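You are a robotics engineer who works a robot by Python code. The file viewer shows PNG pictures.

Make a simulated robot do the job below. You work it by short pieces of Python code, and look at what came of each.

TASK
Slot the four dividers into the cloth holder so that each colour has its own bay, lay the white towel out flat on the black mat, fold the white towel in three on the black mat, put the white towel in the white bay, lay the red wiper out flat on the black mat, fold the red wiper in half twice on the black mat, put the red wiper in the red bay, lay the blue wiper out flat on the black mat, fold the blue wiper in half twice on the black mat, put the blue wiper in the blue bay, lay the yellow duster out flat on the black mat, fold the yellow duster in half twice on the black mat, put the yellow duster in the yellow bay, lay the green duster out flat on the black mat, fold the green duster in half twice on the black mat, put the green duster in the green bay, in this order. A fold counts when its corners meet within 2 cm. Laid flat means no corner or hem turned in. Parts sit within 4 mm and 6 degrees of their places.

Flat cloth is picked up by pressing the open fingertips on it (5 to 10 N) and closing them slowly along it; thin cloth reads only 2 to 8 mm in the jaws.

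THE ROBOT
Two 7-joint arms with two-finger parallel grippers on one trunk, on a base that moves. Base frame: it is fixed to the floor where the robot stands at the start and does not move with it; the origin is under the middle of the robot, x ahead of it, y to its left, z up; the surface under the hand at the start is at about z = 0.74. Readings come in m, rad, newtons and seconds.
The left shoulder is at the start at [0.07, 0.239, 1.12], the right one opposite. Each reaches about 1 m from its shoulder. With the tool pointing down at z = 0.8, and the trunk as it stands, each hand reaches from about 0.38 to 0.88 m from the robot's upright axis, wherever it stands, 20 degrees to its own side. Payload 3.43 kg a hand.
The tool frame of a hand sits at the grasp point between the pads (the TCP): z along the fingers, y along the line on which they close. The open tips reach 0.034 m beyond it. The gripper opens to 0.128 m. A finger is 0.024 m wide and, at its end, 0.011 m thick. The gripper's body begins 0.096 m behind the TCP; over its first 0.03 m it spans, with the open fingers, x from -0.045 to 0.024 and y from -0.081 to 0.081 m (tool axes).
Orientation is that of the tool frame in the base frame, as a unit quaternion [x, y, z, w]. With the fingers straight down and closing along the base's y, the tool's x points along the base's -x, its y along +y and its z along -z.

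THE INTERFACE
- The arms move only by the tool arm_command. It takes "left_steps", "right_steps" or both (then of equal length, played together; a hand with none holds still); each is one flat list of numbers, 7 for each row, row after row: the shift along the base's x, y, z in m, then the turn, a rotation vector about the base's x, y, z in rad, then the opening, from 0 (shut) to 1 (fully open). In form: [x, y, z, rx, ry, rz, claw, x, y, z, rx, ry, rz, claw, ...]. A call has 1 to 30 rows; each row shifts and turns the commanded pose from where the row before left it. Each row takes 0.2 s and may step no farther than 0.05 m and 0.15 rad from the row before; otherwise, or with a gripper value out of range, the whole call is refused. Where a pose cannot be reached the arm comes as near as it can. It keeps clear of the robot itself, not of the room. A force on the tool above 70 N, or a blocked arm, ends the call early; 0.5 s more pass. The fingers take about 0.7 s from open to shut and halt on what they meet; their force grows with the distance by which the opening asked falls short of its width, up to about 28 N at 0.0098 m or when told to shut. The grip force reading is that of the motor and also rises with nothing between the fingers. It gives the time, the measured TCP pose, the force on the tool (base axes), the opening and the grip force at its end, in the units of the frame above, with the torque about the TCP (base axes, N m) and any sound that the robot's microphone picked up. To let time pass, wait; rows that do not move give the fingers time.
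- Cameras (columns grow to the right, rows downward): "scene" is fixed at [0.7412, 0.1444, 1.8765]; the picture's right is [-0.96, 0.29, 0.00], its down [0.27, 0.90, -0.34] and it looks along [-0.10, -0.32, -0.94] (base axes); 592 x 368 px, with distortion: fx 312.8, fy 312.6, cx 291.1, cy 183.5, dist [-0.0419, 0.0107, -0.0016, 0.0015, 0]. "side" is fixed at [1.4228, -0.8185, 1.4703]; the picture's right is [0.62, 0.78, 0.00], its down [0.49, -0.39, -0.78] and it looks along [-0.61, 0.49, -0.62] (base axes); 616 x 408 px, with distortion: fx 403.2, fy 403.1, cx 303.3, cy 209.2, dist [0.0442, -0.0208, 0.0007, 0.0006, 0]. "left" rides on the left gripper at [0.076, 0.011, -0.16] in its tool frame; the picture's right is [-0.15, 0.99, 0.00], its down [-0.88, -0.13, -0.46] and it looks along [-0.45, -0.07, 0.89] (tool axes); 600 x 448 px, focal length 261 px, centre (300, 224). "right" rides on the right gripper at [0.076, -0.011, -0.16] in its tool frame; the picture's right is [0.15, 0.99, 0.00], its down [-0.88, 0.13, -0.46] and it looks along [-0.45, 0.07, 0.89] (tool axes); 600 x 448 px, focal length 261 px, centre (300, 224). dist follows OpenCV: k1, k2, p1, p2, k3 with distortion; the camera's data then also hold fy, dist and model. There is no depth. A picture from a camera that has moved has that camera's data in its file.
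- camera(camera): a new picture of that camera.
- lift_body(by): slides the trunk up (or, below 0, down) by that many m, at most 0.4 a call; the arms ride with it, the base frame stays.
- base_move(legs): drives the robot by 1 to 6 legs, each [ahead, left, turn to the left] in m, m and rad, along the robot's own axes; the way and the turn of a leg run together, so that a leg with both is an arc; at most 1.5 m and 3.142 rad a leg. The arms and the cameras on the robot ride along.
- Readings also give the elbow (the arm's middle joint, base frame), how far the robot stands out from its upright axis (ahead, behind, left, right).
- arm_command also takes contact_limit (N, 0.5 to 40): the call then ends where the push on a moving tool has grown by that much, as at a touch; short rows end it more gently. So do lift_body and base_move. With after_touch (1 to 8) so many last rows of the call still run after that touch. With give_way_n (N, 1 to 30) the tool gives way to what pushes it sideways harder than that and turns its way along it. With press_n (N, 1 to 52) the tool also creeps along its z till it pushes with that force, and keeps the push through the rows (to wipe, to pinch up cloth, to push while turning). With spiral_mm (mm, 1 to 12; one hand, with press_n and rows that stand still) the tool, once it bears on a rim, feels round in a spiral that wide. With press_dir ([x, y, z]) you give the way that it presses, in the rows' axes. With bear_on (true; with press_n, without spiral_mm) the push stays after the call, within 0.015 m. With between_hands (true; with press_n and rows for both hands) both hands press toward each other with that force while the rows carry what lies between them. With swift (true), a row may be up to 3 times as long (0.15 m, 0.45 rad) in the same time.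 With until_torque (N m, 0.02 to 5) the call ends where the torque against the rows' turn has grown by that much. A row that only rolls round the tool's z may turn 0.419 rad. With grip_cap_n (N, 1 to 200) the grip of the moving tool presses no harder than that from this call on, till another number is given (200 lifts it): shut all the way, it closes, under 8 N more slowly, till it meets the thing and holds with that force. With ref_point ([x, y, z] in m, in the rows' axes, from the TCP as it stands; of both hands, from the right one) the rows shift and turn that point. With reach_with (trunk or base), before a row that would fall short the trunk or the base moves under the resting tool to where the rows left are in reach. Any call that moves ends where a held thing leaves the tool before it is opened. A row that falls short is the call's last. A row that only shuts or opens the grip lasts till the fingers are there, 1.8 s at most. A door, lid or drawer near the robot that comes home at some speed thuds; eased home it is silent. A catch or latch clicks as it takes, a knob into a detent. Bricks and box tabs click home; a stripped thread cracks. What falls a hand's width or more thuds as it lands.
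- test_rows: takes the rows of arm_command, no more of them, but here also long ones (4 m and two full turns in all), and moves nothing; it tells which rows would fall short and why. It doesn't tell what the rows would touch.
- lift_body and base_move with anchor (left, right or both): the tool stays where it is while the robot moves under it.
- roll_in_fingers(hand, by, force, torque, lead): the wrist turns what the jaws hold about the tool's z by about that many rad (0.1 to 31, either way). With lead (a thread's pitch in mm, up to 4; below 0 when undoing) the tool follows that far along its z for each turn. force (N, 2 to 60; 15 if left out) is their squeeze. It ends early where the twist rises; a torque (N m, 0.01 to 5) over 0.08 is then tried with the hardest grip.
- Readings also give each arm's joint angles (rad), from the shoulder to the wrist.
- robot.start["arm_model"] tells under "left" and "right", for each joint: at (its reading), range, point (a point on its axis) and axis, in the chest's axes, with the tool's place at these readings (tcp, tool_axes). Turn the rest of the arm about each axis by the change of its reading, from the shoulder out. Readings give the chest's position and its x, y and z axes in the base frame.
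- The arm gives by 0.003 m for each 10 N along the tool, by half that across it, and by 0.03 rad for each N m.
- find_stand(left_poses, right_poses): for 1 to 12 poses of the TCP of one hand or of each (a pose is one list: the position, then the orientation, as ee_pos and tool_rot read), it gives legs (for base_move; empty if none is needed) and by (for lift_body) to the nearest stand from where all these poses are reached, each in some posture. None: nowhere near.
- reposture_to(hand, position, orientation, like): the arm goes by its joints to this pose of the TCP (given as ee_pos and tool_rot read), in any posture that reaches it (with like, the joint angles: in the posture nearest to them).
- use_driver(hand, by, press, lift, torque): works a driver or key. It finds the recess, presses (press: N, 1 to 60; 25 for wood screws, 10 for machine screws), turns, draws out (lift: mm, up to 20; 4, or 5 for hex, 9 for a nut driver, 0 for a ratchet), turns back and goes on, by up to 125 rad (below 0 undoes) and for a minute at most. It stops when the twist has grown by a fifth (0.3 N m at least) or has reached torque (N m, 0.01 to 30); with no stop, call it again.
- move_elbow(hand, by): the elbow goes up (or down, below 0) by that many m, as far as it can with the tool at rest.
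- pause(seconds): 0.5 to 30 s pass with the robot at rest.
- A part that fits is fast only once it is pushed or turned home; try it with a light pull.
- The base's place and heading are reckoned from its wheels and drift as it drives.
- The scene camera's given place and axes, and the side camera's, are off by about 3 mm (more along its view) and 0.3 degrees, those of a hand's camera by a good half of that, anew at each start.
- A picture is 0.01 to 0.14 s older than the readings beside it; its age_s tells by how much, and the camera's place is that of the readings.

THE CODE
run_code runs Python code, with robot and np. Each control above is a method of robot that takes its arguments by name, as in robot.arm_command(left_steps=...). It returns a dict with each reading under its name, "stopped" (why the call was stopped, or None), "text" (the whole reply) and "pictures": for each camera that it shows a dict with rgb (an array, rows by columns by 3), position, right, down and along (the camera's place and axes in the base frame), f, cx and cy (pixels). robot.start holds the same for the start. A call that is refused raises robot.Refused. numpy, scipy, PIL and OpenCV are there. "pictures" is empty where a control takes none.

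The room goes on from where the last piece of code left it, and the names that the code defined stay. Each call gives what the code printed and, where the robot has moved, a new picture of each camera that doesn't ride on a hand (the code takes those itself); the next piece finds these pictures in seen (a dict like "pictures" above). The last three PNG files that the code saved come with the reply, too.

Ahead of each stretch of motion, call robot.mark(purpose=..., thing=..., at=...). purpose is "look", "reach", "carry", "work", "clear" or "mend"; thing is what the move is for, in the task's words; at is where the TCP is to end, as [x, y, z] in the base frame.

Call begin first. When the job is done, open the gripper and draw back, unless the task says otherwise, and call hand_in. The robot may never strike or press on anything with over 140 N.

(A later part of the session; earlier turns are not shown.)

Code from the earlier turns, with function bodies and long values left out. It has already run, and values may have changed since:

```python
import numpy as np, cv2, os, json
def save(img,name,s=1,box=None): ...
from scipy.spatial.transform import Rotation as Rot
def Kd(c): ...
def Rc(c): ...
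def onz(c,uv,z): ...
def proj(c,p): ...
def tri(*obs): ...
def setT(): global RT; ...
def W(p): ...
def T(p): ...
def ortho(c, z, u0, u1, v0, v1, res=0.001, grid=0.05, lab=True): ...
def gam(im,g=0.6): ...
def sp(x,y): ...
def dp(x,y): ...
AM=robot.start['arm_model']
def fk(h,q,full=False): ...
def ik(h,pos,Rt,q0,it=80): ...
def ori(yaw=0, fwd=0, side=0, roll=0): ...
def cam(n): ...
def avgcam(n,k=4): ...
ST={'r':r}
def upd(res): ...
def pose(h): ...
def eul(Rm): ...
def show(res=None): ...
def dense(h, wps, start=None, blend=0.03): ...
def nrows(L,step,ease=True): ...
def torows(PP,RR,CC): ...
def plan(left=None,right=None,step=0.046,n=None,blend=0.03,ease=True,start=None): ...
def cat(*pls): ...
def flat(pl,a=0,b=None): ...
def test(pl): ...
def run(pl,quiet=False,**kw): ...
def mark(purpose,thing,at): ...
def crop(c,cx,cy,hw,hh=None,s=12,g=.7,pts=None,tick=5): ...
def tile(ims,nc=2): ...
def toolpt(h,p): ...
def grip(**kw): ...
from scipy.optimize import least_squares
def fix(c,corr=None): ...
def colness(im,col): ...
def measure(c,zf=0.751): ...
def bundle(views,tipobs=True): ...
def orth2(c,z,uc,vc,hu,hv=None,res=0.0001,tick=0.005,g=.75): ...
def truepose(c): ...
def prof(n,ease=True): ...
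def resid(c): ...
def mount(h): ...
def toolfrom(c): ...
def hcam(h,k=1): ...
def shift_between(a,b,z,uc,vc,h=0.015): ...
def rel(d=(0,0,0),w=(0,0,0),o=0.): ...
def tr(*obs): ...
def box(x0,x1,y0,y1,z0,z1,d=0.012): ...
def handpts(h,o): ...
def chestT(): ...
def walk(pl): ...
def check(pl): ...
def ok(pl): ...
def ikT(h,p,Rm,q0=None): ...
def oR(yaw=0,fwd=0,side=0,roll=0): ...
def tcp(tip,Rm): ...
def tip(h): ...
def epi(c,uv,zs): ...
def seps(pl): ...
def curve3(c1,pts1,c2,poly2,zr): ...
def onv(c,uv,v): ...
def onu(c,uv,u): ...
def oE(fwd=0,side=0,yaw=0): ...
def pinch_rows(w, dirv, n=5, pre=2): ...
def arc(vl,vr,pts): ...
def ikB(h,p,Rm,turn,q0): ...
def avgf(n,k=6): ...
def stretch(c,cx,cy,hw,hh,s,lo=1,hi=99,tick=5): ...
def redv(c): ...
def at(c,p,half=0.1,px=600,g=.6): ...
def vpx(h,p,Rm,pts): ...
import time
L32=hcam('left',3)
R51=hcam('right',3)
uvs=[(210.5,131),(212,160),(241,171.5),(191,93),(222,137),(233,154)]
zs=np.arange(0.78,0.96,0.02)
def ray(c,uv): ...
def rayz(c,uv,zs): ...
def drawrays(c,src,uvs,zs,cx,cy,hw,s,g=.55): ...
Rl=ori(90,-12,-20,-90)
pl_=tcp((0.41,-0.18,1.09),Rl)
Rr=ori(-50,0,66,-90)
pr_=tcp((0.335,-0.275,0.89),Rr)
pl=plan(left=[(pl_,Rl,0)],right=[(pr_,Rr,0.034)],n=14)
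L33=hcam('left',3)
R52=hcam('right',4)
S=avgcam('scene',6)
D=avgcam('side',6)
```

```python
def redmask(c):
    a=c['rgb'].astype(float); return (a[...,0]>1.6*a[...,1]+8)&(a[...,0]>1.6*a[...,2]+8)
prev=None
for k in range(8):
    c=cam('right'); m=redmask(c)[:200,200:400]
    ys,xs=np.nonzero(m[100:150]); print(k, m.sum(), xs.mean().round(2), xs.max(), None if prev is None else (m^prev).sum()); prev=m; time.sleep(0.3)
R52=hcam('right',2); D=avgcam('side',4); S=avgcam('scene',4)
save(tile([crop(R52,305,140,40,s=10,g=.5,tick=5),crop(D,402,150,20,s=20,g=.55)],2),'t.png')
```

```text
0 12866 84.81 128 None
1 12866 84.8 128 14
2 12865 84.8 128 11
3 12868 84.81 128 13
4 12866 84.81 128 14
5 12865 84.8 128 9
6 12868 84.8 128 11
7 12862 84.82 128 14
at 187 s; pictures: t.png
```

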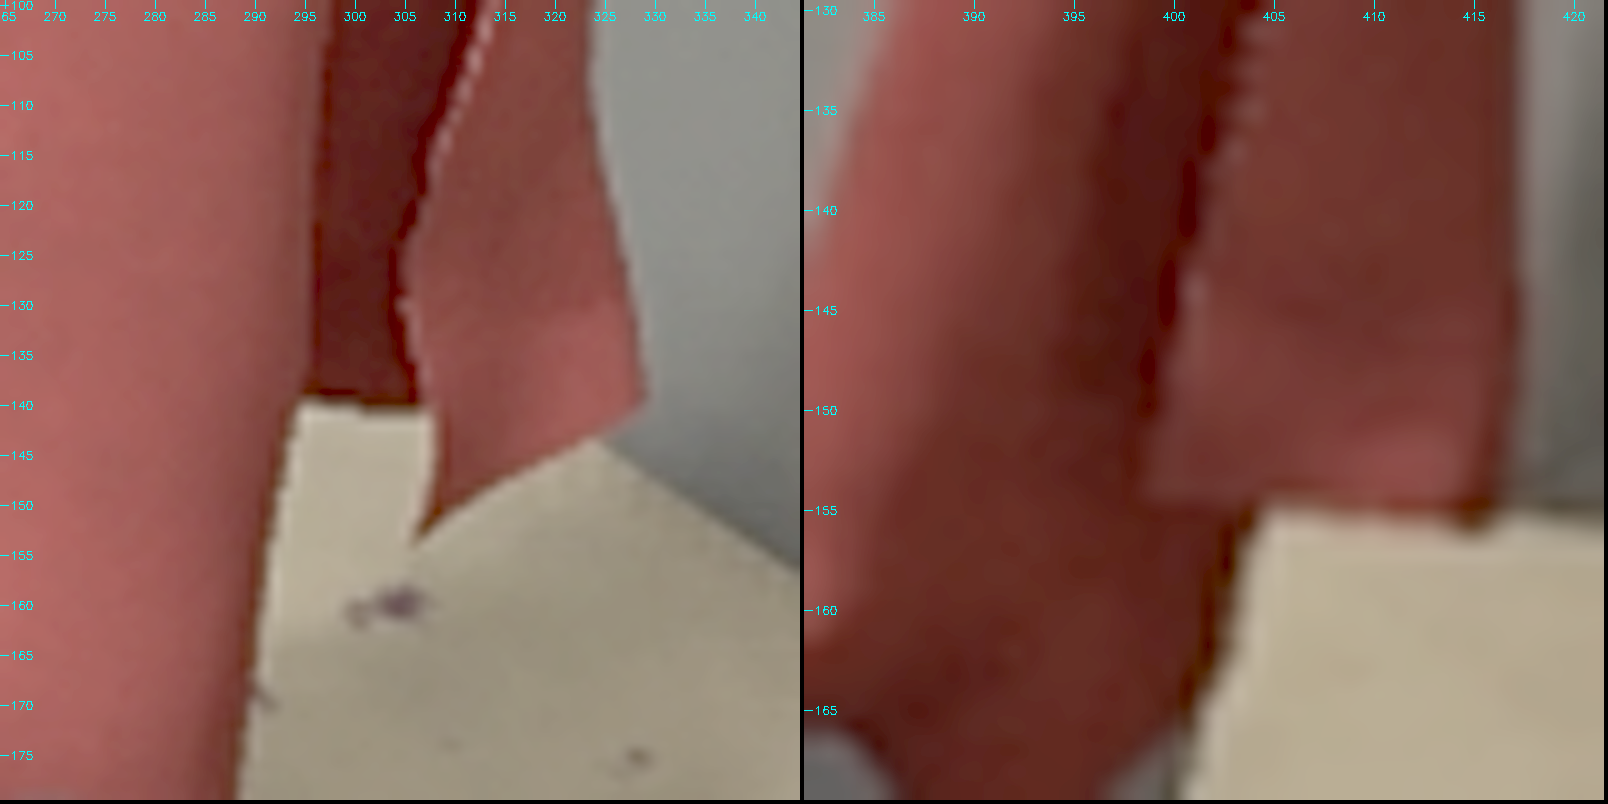

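```python
print('before',tr((R52,(306,154)),(D,(398,154.5))),tr((R52,(329.3,140)),(D,(416.5,153))))
upd(robot.pause(seconds=1.0))
for k in range(6):
    c=cam('right'); m=redmask(c)[:200,200:400]
    ys,xs=np.nonzero(m[100:150]); print(k, m.sum(), xs.mean().round(2), xs.max(), (m^prev).sum()); prev=m; time.sleep(0.2)
R53=hcam('right',2); D=avgcam('side',4); S=avgcam('scene',4)
save(tile([crop(R53,305,140,40,s=10,g=.5,tick=5),crop(D,402,150,20,s=20,g=.55)],2),'t.png')
```

```text
before (array([ 0.4112, -0.2172,  0.8628]), [1.14, 0.43]) (array([ 0.4591, -0.2111,  0.8663]), [4.76, 1.95])
0 12815 85.64 126 747
1 13119 86.2 128 372
2 13297 86.4 129 220
3 13294 86.39 129 17
4 13295 86.4 129 17
5 13291 86.38 129 22
at 189 s; pictures: scene, side, t.png
```

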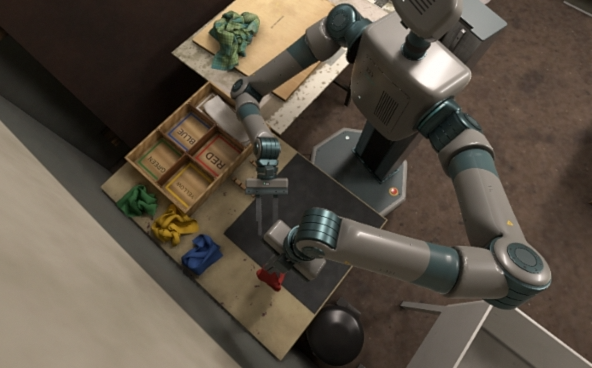

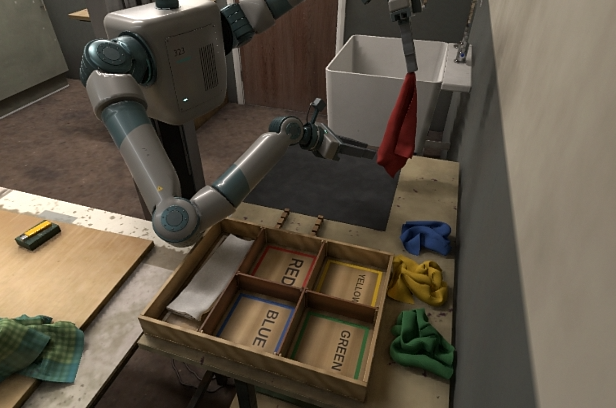

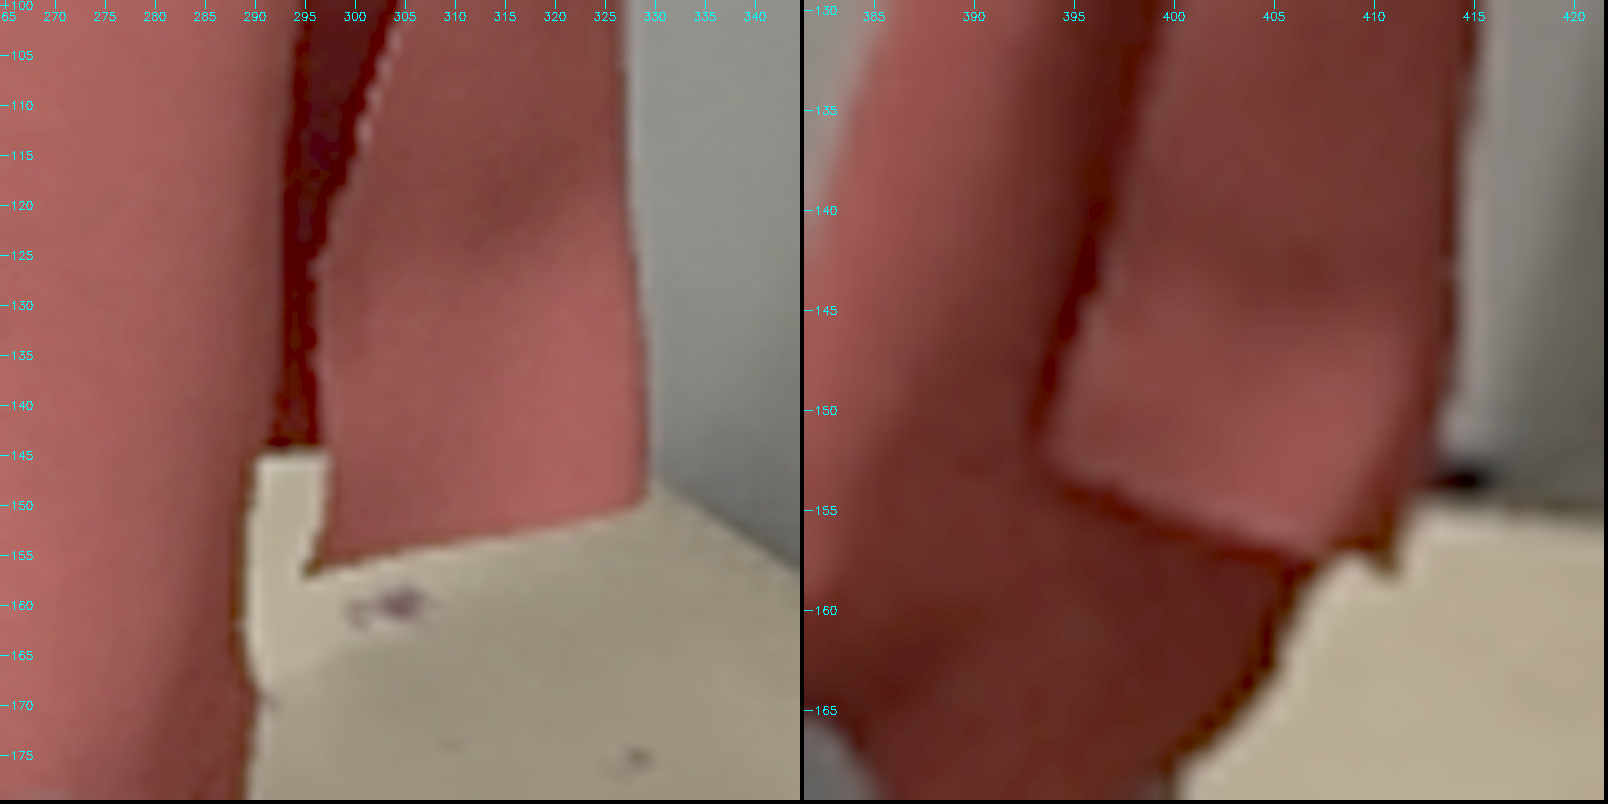

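```python
print('now',tr((R53,(295,157.3)),(D,(393.3,153))))
ims=[]; RS=[]
for k in range(6):
    upd(robot.pause(seconds=0.5))
    c=hcam('right'); d_=cam('side'); RS.append((c,d_)); ims.append(np.hstack([crop(c,305,140,30,s=5,g=.5,tick=10),crop(d_,402,150,15,s=10,g=.55)]))
    print(ST['r'].get('time'))
save(tile(ims,3),'t.png')
```

```text
now (array([ 0.3969, -0.2138,  0.8631]), [0.93, 0.34])
None
None
None
None
None
None
at 193 s; pictures: scene, side, t.png
```

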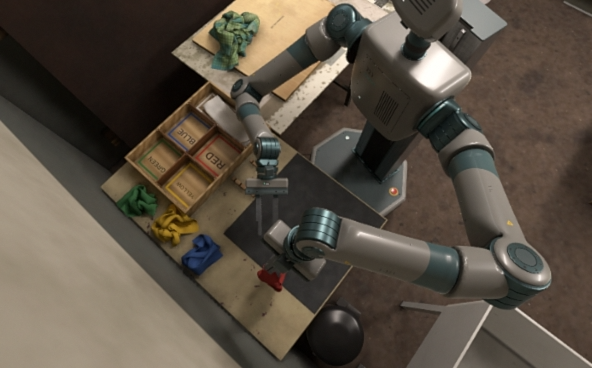

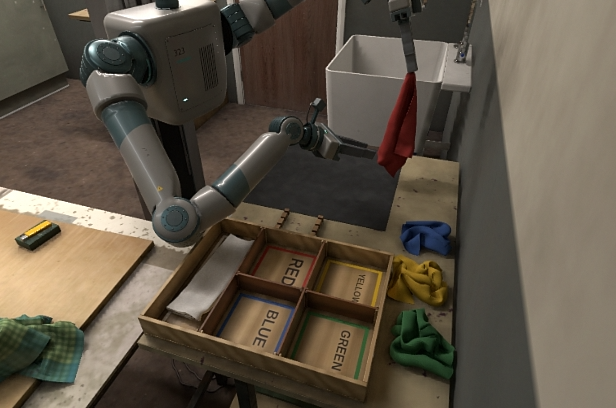

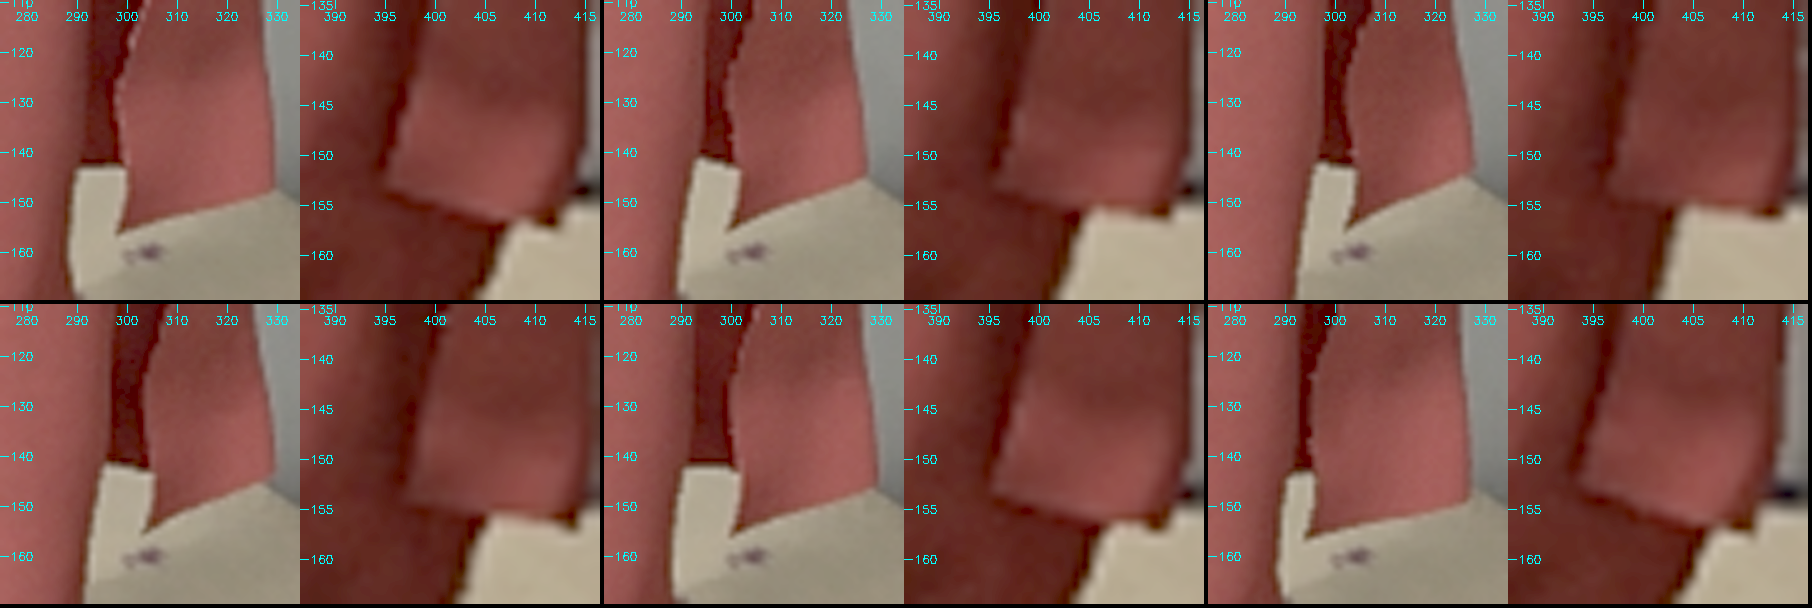

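```python
ca=np.array([0.403,-0.2155,0.863])
Rg=ori(-60,0,68,-90); a_=Rg[:,2]; x_=Rg[:,0]; l_=np.array([-0.5,0.866,0]); print(a_,x_,Rg[:,1])
tipg=ca+0.019*a_-0.008*l_+0.005*x_
pl=plan(right=[(tcp(tipg-0.05*a_,Rg),Rg,0.033),(tcp(tipg,Rg),Rg,0.033)],blend=0.02,step=0.025)
print(ikT('right',tcp(tipg,Rg),Rg))
if ok(pl):
    mark('reach','red wiper',tcp(tipg,Rg)); run(pl)
    R54=hcam('right'); D=cam('side'); time.sleep(0.3); R55=hcam('right')
    save(tile([crop(R54,300,185,50,s=8,g=.5,tick=10),crop(R55,300,185,50,s=8,g=.5,tick=10),crop(D,398,150,25,s=16,g=.55)],2),'t.png')
```

```text
[ 0.803   0.4636 -0.3746] [0.3244 0.1873 0.9272] [ 0.5   -0.866  0.   ]
(array([ 0.84,  0.12, -1.03,  1.72, -2.84,  0.92,  0.53]), 0.0)
hands apart (0.139, 6) max u {'left': 0.422, 'right': 0.444} body z {'left': 1.183, 'right': 0.867} finger z {'left': 1.084, 'right': 0.849}
rows 6 | every row is in reach
t 194.4 stopped stopped in row 3 (right hand): the arm was blocked (forearm on something outside); the commanded pose is now the measured one
left [ 0.3982 -0.1762  1.1236] ZYX [  4.03 -19.99 -12.6 ] F [0.3 0.1 0. ] M [ 0.05 -0.02 -0.05] open 0.0012 gf 27.3 q [ 2.24  0.73 -1.95  1.72  1.8  -1.27  1.22]
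right [ 0.3287 -0.2922  0.9052] ZYX [-140.79   66.86    3.07] F [-0.7 -0.4 -0.2] M [ 0.   -0.01 -0.02] open 0.034 gf 0.0 q [ 0.92  0.37 -1.09  2.01 -2.65  0.95  0.55]
  >> right joints allow a turn about the tool's z of: [2.269, -4.189]
  >> the right forearm leant on something, up to 60 N
  >> hardest press of base, trunk or arm so far: 55 N
  >> stops so far: 1
  >> stopped in row 3 (right hand): the arm was blocked (forearm on something outside); the commanded pose is now the measured one
at 195 s; hardest press of base, trunk or arm so far: 55 N; pictures: scene, side, t.png
```

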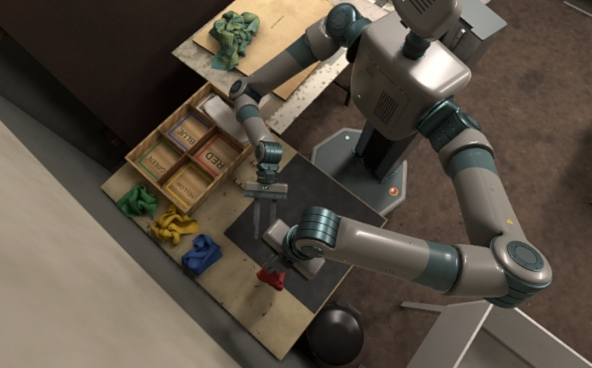

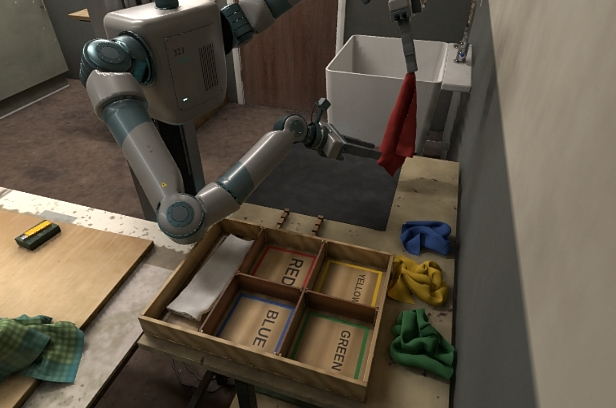

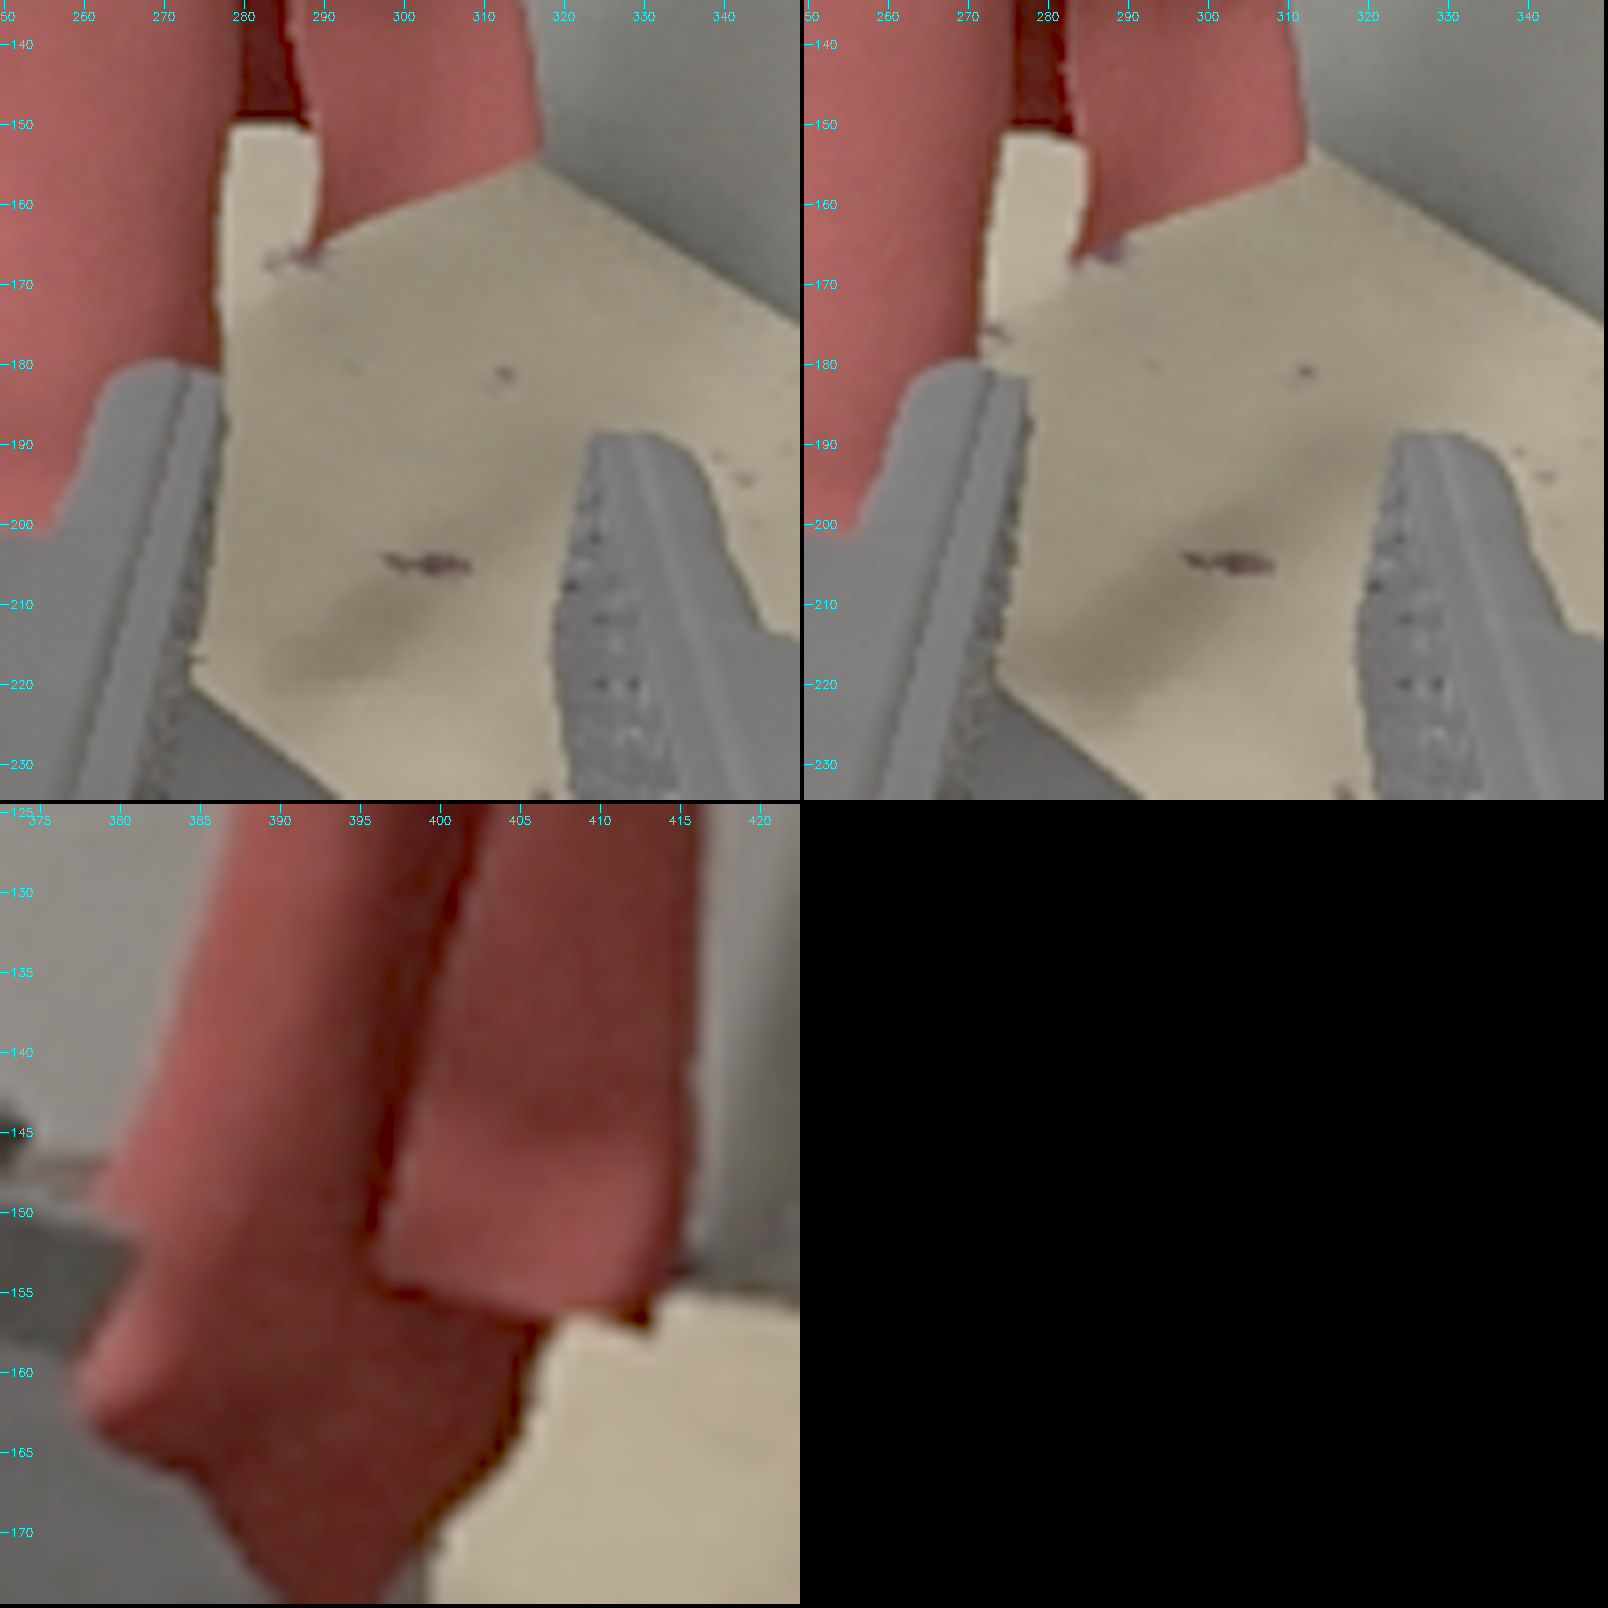

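```python
r=ST['r']; print({k:(np.round(T(v),3) if 'elbow' in k else None) for k,v in r.items() if 'elbow' in k})
print([k for k in r.keys()])
S2=avgcam('scene',6); D2=avgcam('side',6)
save(tile([crop(D,230,230,70,s=6,tick=20),crop(D2,230,230,70,s=6,tick=20),crop(S,200,150,70,s=6,tick=20),crop(S2,200,150,70,s=6,tick=20)],2),'t.png')
def shift(a,b,bx):
    x0,y0,x1,y1=bx; f=lambda c:cv2.cvtColor(c['rgb'],cv2.COLOR_RGB2GRAY)[y0:y1,x0:x1].astype(np.float32)
    Wm=np.eye(2,3,dtype=np.float32); cc,Wm=cv2.findTransformECC(f(a),f(b),Wm,cv2.MOTION_TRANSLATION); return round(cc,3),Wm[:,2].round(2)
Dold=RS[-1][1]
for bx in [(135,290,200,345),(330,340,385,402),(350,245,395,290),(240,290,320,340)]: print(bx,shift(Dold,D2,bx))
```

```text
{'left_elbow': array([0.153, 0.167, 1.318]), 'right_elbow': array([-0.011, -0.691,  0.882])}
['stopped', 'text', 'clock', 'left_ee_pos', 'left_tool_rot', 'left_contact_force', 'left_torque', 'left_opening', 'left_gripper_force', 'left_joint angles', 'left_elbow', 'right_ee_pos', 'right_tool_rot', 'right_contact_force', 'right_torque', 'right_opening', 'right_gripper_force', 'right_joint angles', 'right_elbow', "right joints allow a turn about the tool's z of", 'the right forearm leant on something, up to 60 N', 'trunk travel left (down, up)', 'robot x, y, heading', 'stands out', 'chest position', 'chest axes', 'hardest press of base, trunk or arm so far', 'stops so far', 'stopped in row 3 (right hand)', 'pictures']
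(135, 290, 200, 345) (1.0, array([ 0.01, -0.03], dtype=float32))
(330, 340, 385, 402) (1.0, array([-0.01, -0.01], dtype=float32))
(350, 245, 395, 290) (1.0, array([ 0.02, -0.03], dtype=float32))
(240, 290, 320, 340) (1.0, array([0.03, 0.03], dtype=float32))
at 195 s; hardest press of base, trunk or arm so far: 55 N; pictures: t.png
```

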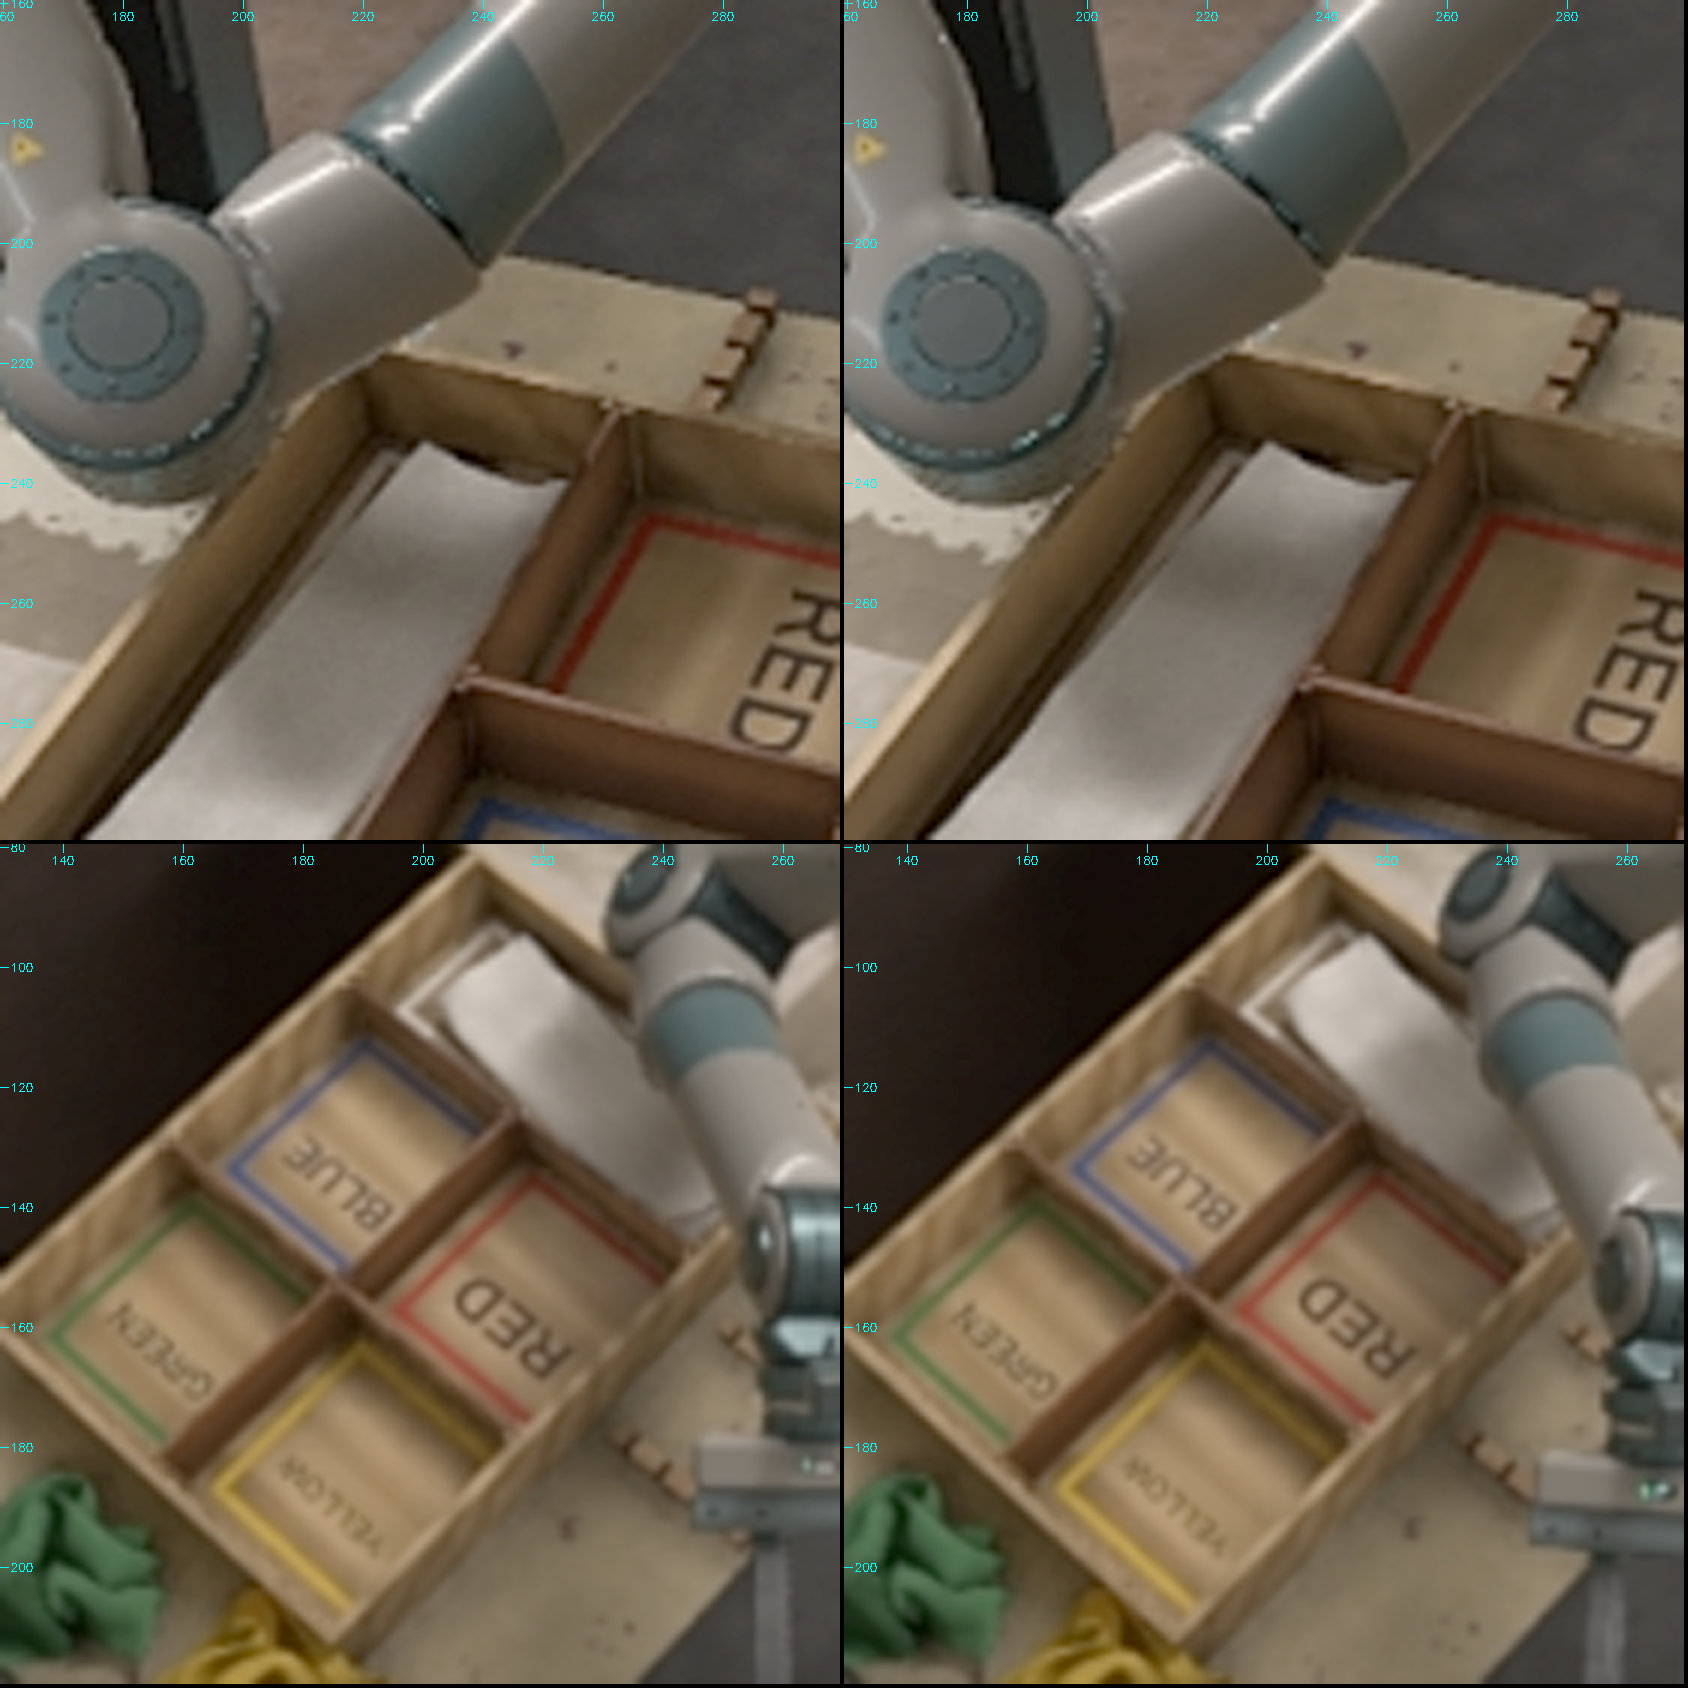

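```python
mark('mend','right elbow',pose('right')[0])
upd(robot.move_elbow(hand='right',by=0.16)); show()
print(np.round(T(ST['r']['right_elbow']),3), ST['r']['text'][-500:])
```

```text
t 197.0 stopped None
left [ 0.3993 -0.1754  1.1208] ZYX [  3.97 -19.87 -12.54] F [0.9 0.  0.3] M [-0.02  0.01 -0.01] open 0.0012 gf 27.9 q [ 2.24  0.73 -1.95  1.72  1.8  -1.27  1.22]
right [ 0.3289 -0.2929  0.9055] ZYX [-140.89   66.97    3.09] F [ 0.7  0.3 -1.2] M [-0.01  0.02  0.01] open 0.034 gf 0.1 q [ 1.35  0.46 -1.64  2.01 -2.86  0.75  1.18]
  >> hardest press of base, trunk or arm so far: 55 N
  >> stops so far: 1
[ 0.032 -0.737  1.029]  0.01, 0.01]
right_opening: 0.034
right_gripper_force: 0.1
right_joint angles: [1.351, 0.456, -1.635, 2.011, -2.857, 0.749, 1.176]
right_elbow: [0.7602, -0.6091, 1.0289]
trunk travel left (down, up): [-0.598, 0.342]
robot x, y, heading: [0.1975, -0.3793, 0.329]
stands out: [0.698, 0.299, 0.587, 0.464]
chest position: [0.2022, -0.3748, 1.1186]
chest axes: [[0.9468, 0.3217, -0.0043], [-0.3217, 0.9469, -0.0007], [0.0038, 0.0021, 1.0]]
hardest press of base, trunk or arm so far: 55 N
stops so far: 1
at 197 s; hardest press of base, trunk or arm so far: 55 N; pictures: scene, side
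```

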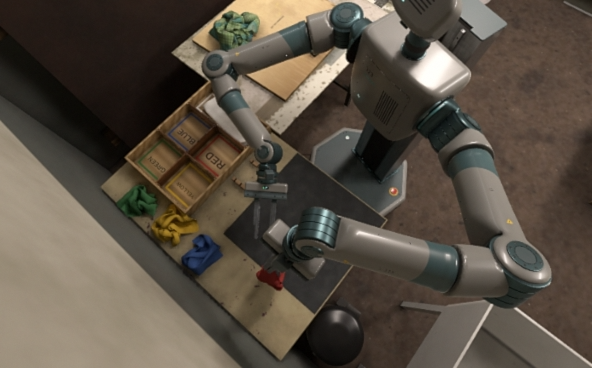

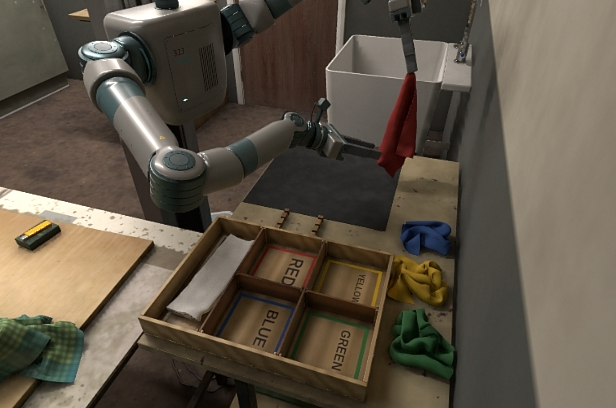

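```python
print(np.round(AM['right']['range'],2).tolist()); print(np.round(AM['left']['range'],2).tolist())
def elb(h,q):
    c,Rc_=chestT(); return c+Rc_@fk(h,q,True)[2][3]
print(elb('right',ST['r']['right_joint angles']),T(ST['r']['right_elbow']))
def ikE(h,p,Rm,ez,q0=None):
    c,Rc_=chestT(); pc=(np.array(p)-c)@Rc_; Rt=Rc_.T@Rm
    def f(q):
        pp,Rr,pts,_=fk(h,q,True); return np.r_[pp-pc,0.3*Rot.from_matrix(Rt@Rr.T).as_rotvec(),0.3*((c+Rc_@pts[3])[2]-ez)]
    s=least_squares(f,np.array(q0 if q0 is not None else ST['r'][h+'_joint angles'],float))
    return np.round(s.x,2),round(float(np.linalg.norm(s.fun)),4)
for az in (30,38,45):
    for tl in (45,52,60,68):
        Rg=ori(az-90,0,tl,-90); print(az,tl,ikE('right',tcp(ca+0.019*Rg[:,2],Rg),Rg,1.03))
_show=show
def show(res=None):
    _show(res); print('elbows',np.round(T(ST['r']['left_elbow']),3),np.round(T(ST['r']['right_elbow']),3))
_check=check
def check(pl):
    _check(pl); w=walk(pl); s=''
    for h in pl:
        q=np.array(ST['r'][h+'_joint angles']); c,Rc_=chestT(); ez=9; mg=(9,0); rg=np.array(AM[h]['range'])
        for p,Rm,o in w[h]:
            q,e_=ik(h,(p-c)@Rc_,Rc_.T@Rm,q); ez=min(ez,elb(h,q)[2]); m=np.minimum(q-rg[:,0],rg[:,1]-q); mg=min(mg,(round(float(m.min()),2),int(m.argmin())+1))
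        s+=' | %s elbow z>=%.2f margin %s q %s'%(h,ez,mg,np.round(q,2))
    print(s)
```

```text
[[-1.15, 2.97], [-0.4, 2.57], [-2.57, 2.57], [0.03, 2.51], [-2.86, 2.86], [-2.01, 2.01], [-3.0, 3.0]]
[[-1.15, 2.97], [-0.4, 2.57], [-2.57, 2.57], [0.03, 2.51], [-2.86, 2.86], [-2.01, 2.01], [-3.0, 3.0]]
[ 0.0336 -0.7348  1.0303] [ 0.0316 -0.7372  1.0289]
30 45 (array([ 1.36,  0.12, -1.5 ,  1.59, -2.33,  1.03,  0.82]), 0.0)
30 52 (array([ 1.36,  0.16, -1.57,  1.66, -2.49,  0.92,  0.97]), 0.0)
30 60 (array([ 1.37,  0.19, -1.66,  1.71, -2.73,  0.83,  1.19]), 0.0)
30 68 (array([ 1.37,  0.2 , -1.76,  1.73, -3.02,  0.78,  1.46]), 0.0)
38 45 (array([ 1.35,  0.15, -1.48,  1.56, -2.2 ,  0.94,  0.61]), 0.0)
38 52 (array([ 1.36,  0.19, -1.56,  1.63, -2.35,  0.8 ,  0.76]), 0.0)
38 60 (array([ 1.37,  0.23, -1.65,  1.67, -2.6 ,  0.66,  0.99]), 0.0)
38 68 (array([ 1.37,  0.25, -1.75,  1.69, -2.96,  0.57,  1.33]), 0.0)
45 45 (array([ 1.35,  0.16, -1.47,  1.52, -2.07,  0.88,  0.4 ]), 0.0)
45 52 (array([ 1.36,  0.21, -1.54,  1.58, -2.18,  0.71,  0.52]), 0.0)
45 60 (array([ 1.36,  0.25, -1.63,  1.62, -2.4 ,  0.53,  0.73]), 0.0)
45 68 (array([ 1.37,  0.27, -1.73,  1.64, -2.82,  0.4 ,  1.14]), 0.0)
at 197 s; hardest press of base, trunk or arm so far: 55 N; pictures: none, as the robot has not moved
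```

```python
R56=hcam('right'); D=cam('side')
print(proj(fix(R56),W(ca)),proj(D,W(ca)))
im0=np.hstack([crop(R56,290,160,30,s=7,g=.5,tick=10,pts=proj(fix(R56),W(ca))),crop(D,402,150,15,s=14,g=.55,pts=proj(D,W(ca)))])
az=36; Rg=ori(az-90,0,59,-90); a_=Rg[:,2]; x_=Rg[:,0]; l_=-Rg[:,1]
tipg=ca+0.019*a_-0.008*l_+0.005*x_
pl=plan(right=[(tcp(tipg-0.045*a_,Rg),Rg,0.033),(tcp(tipg,Rg),Rg,0.033)],blend=0.02,step=0.022)
ok(pl); save(im0,'t.png')
```

```text
[282.0032 165.4961] [395.5019 153.3365]
hands apart (0.108, 6) max u {'left': 0.422, 'right': 0.446} body z {'left': 1.182, 'right': 0.886} finger z {'left': 1.082, 'right': 0.847}
 | right elbow z>=1.02 margin (0.02, 5) q [ 1.41  0.22 -1.69  1.66 -2.59  0.67  1.06]
rows 6 | every row is in reach
at 197 s; hardest press of base, trunk or arm so far: 55 N; pictures: scene, side, t.png
```

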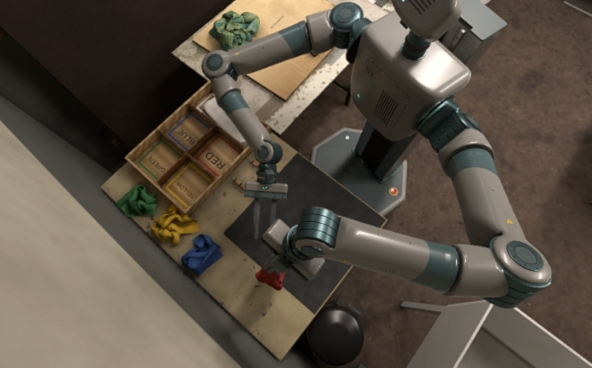

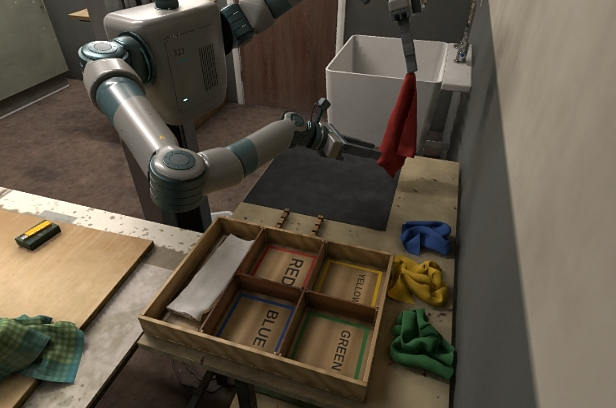

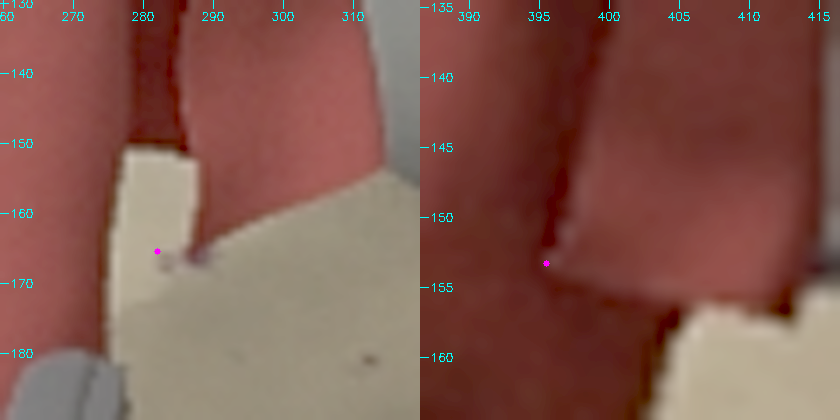

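```python
tipg=ca+0.019*a_-0.010*l_+0.005*x_
pl=plan(right=[(tcp(tipg-0.045*a_,Rg),Rg,0.033),(tcp(tipg,Rg),Rg,0.033)],blend=0.02,step=0.022)
mark('reach','red wiper',tcp(tipg,Rg)); run(pl)
R54=hcam('right'); D=cam('side'); time.sleep(0.3); R55=hcam('right')
save(tile([crop(R54,300,185,50,s=8,g=.5,tick=10),crop(R55,300,185,50,s=8,g=.5,tick=10),crop(D,398,150,25,s=16,g=.55)],2),'t.png')
```

```text
t 199.2 stopped None
left [ 0.3991 -0.1751  1.121 ] ZYX [  3.97 -19.87 -12.54] F [-1.5 -0.5 -0.2] M [-0.02 -0.03 -0.04] open 0.0012 gf 27.8 q [ 2.24  0.73 -1.95  1.72  1.8  -1.26  1.22]
right [ 0.4006 -0.2295  0.8727] ZYX [-143.78   58.81    0.02] F [ 0.5  0.2 -0.4] M [ 0.04 -0.01 -0.03] open 0.034 gf 0.1 q [ 1.4   0.22 -1.66  1.67 -2.59  0.7   1.02]
  >> right joints allow a turn about the tool's z of: [3.142, -4.712]
  >> hardest press of base, trunk or arm so far: 55 N
  >> stops so far: 1
elbows [0.148 0.167 1.318] [ 0.087 -0.648  1.042]
at 200 s; hardest press of base, trunk or arm so far: 55 N; pictures: scene, side, t.png
```

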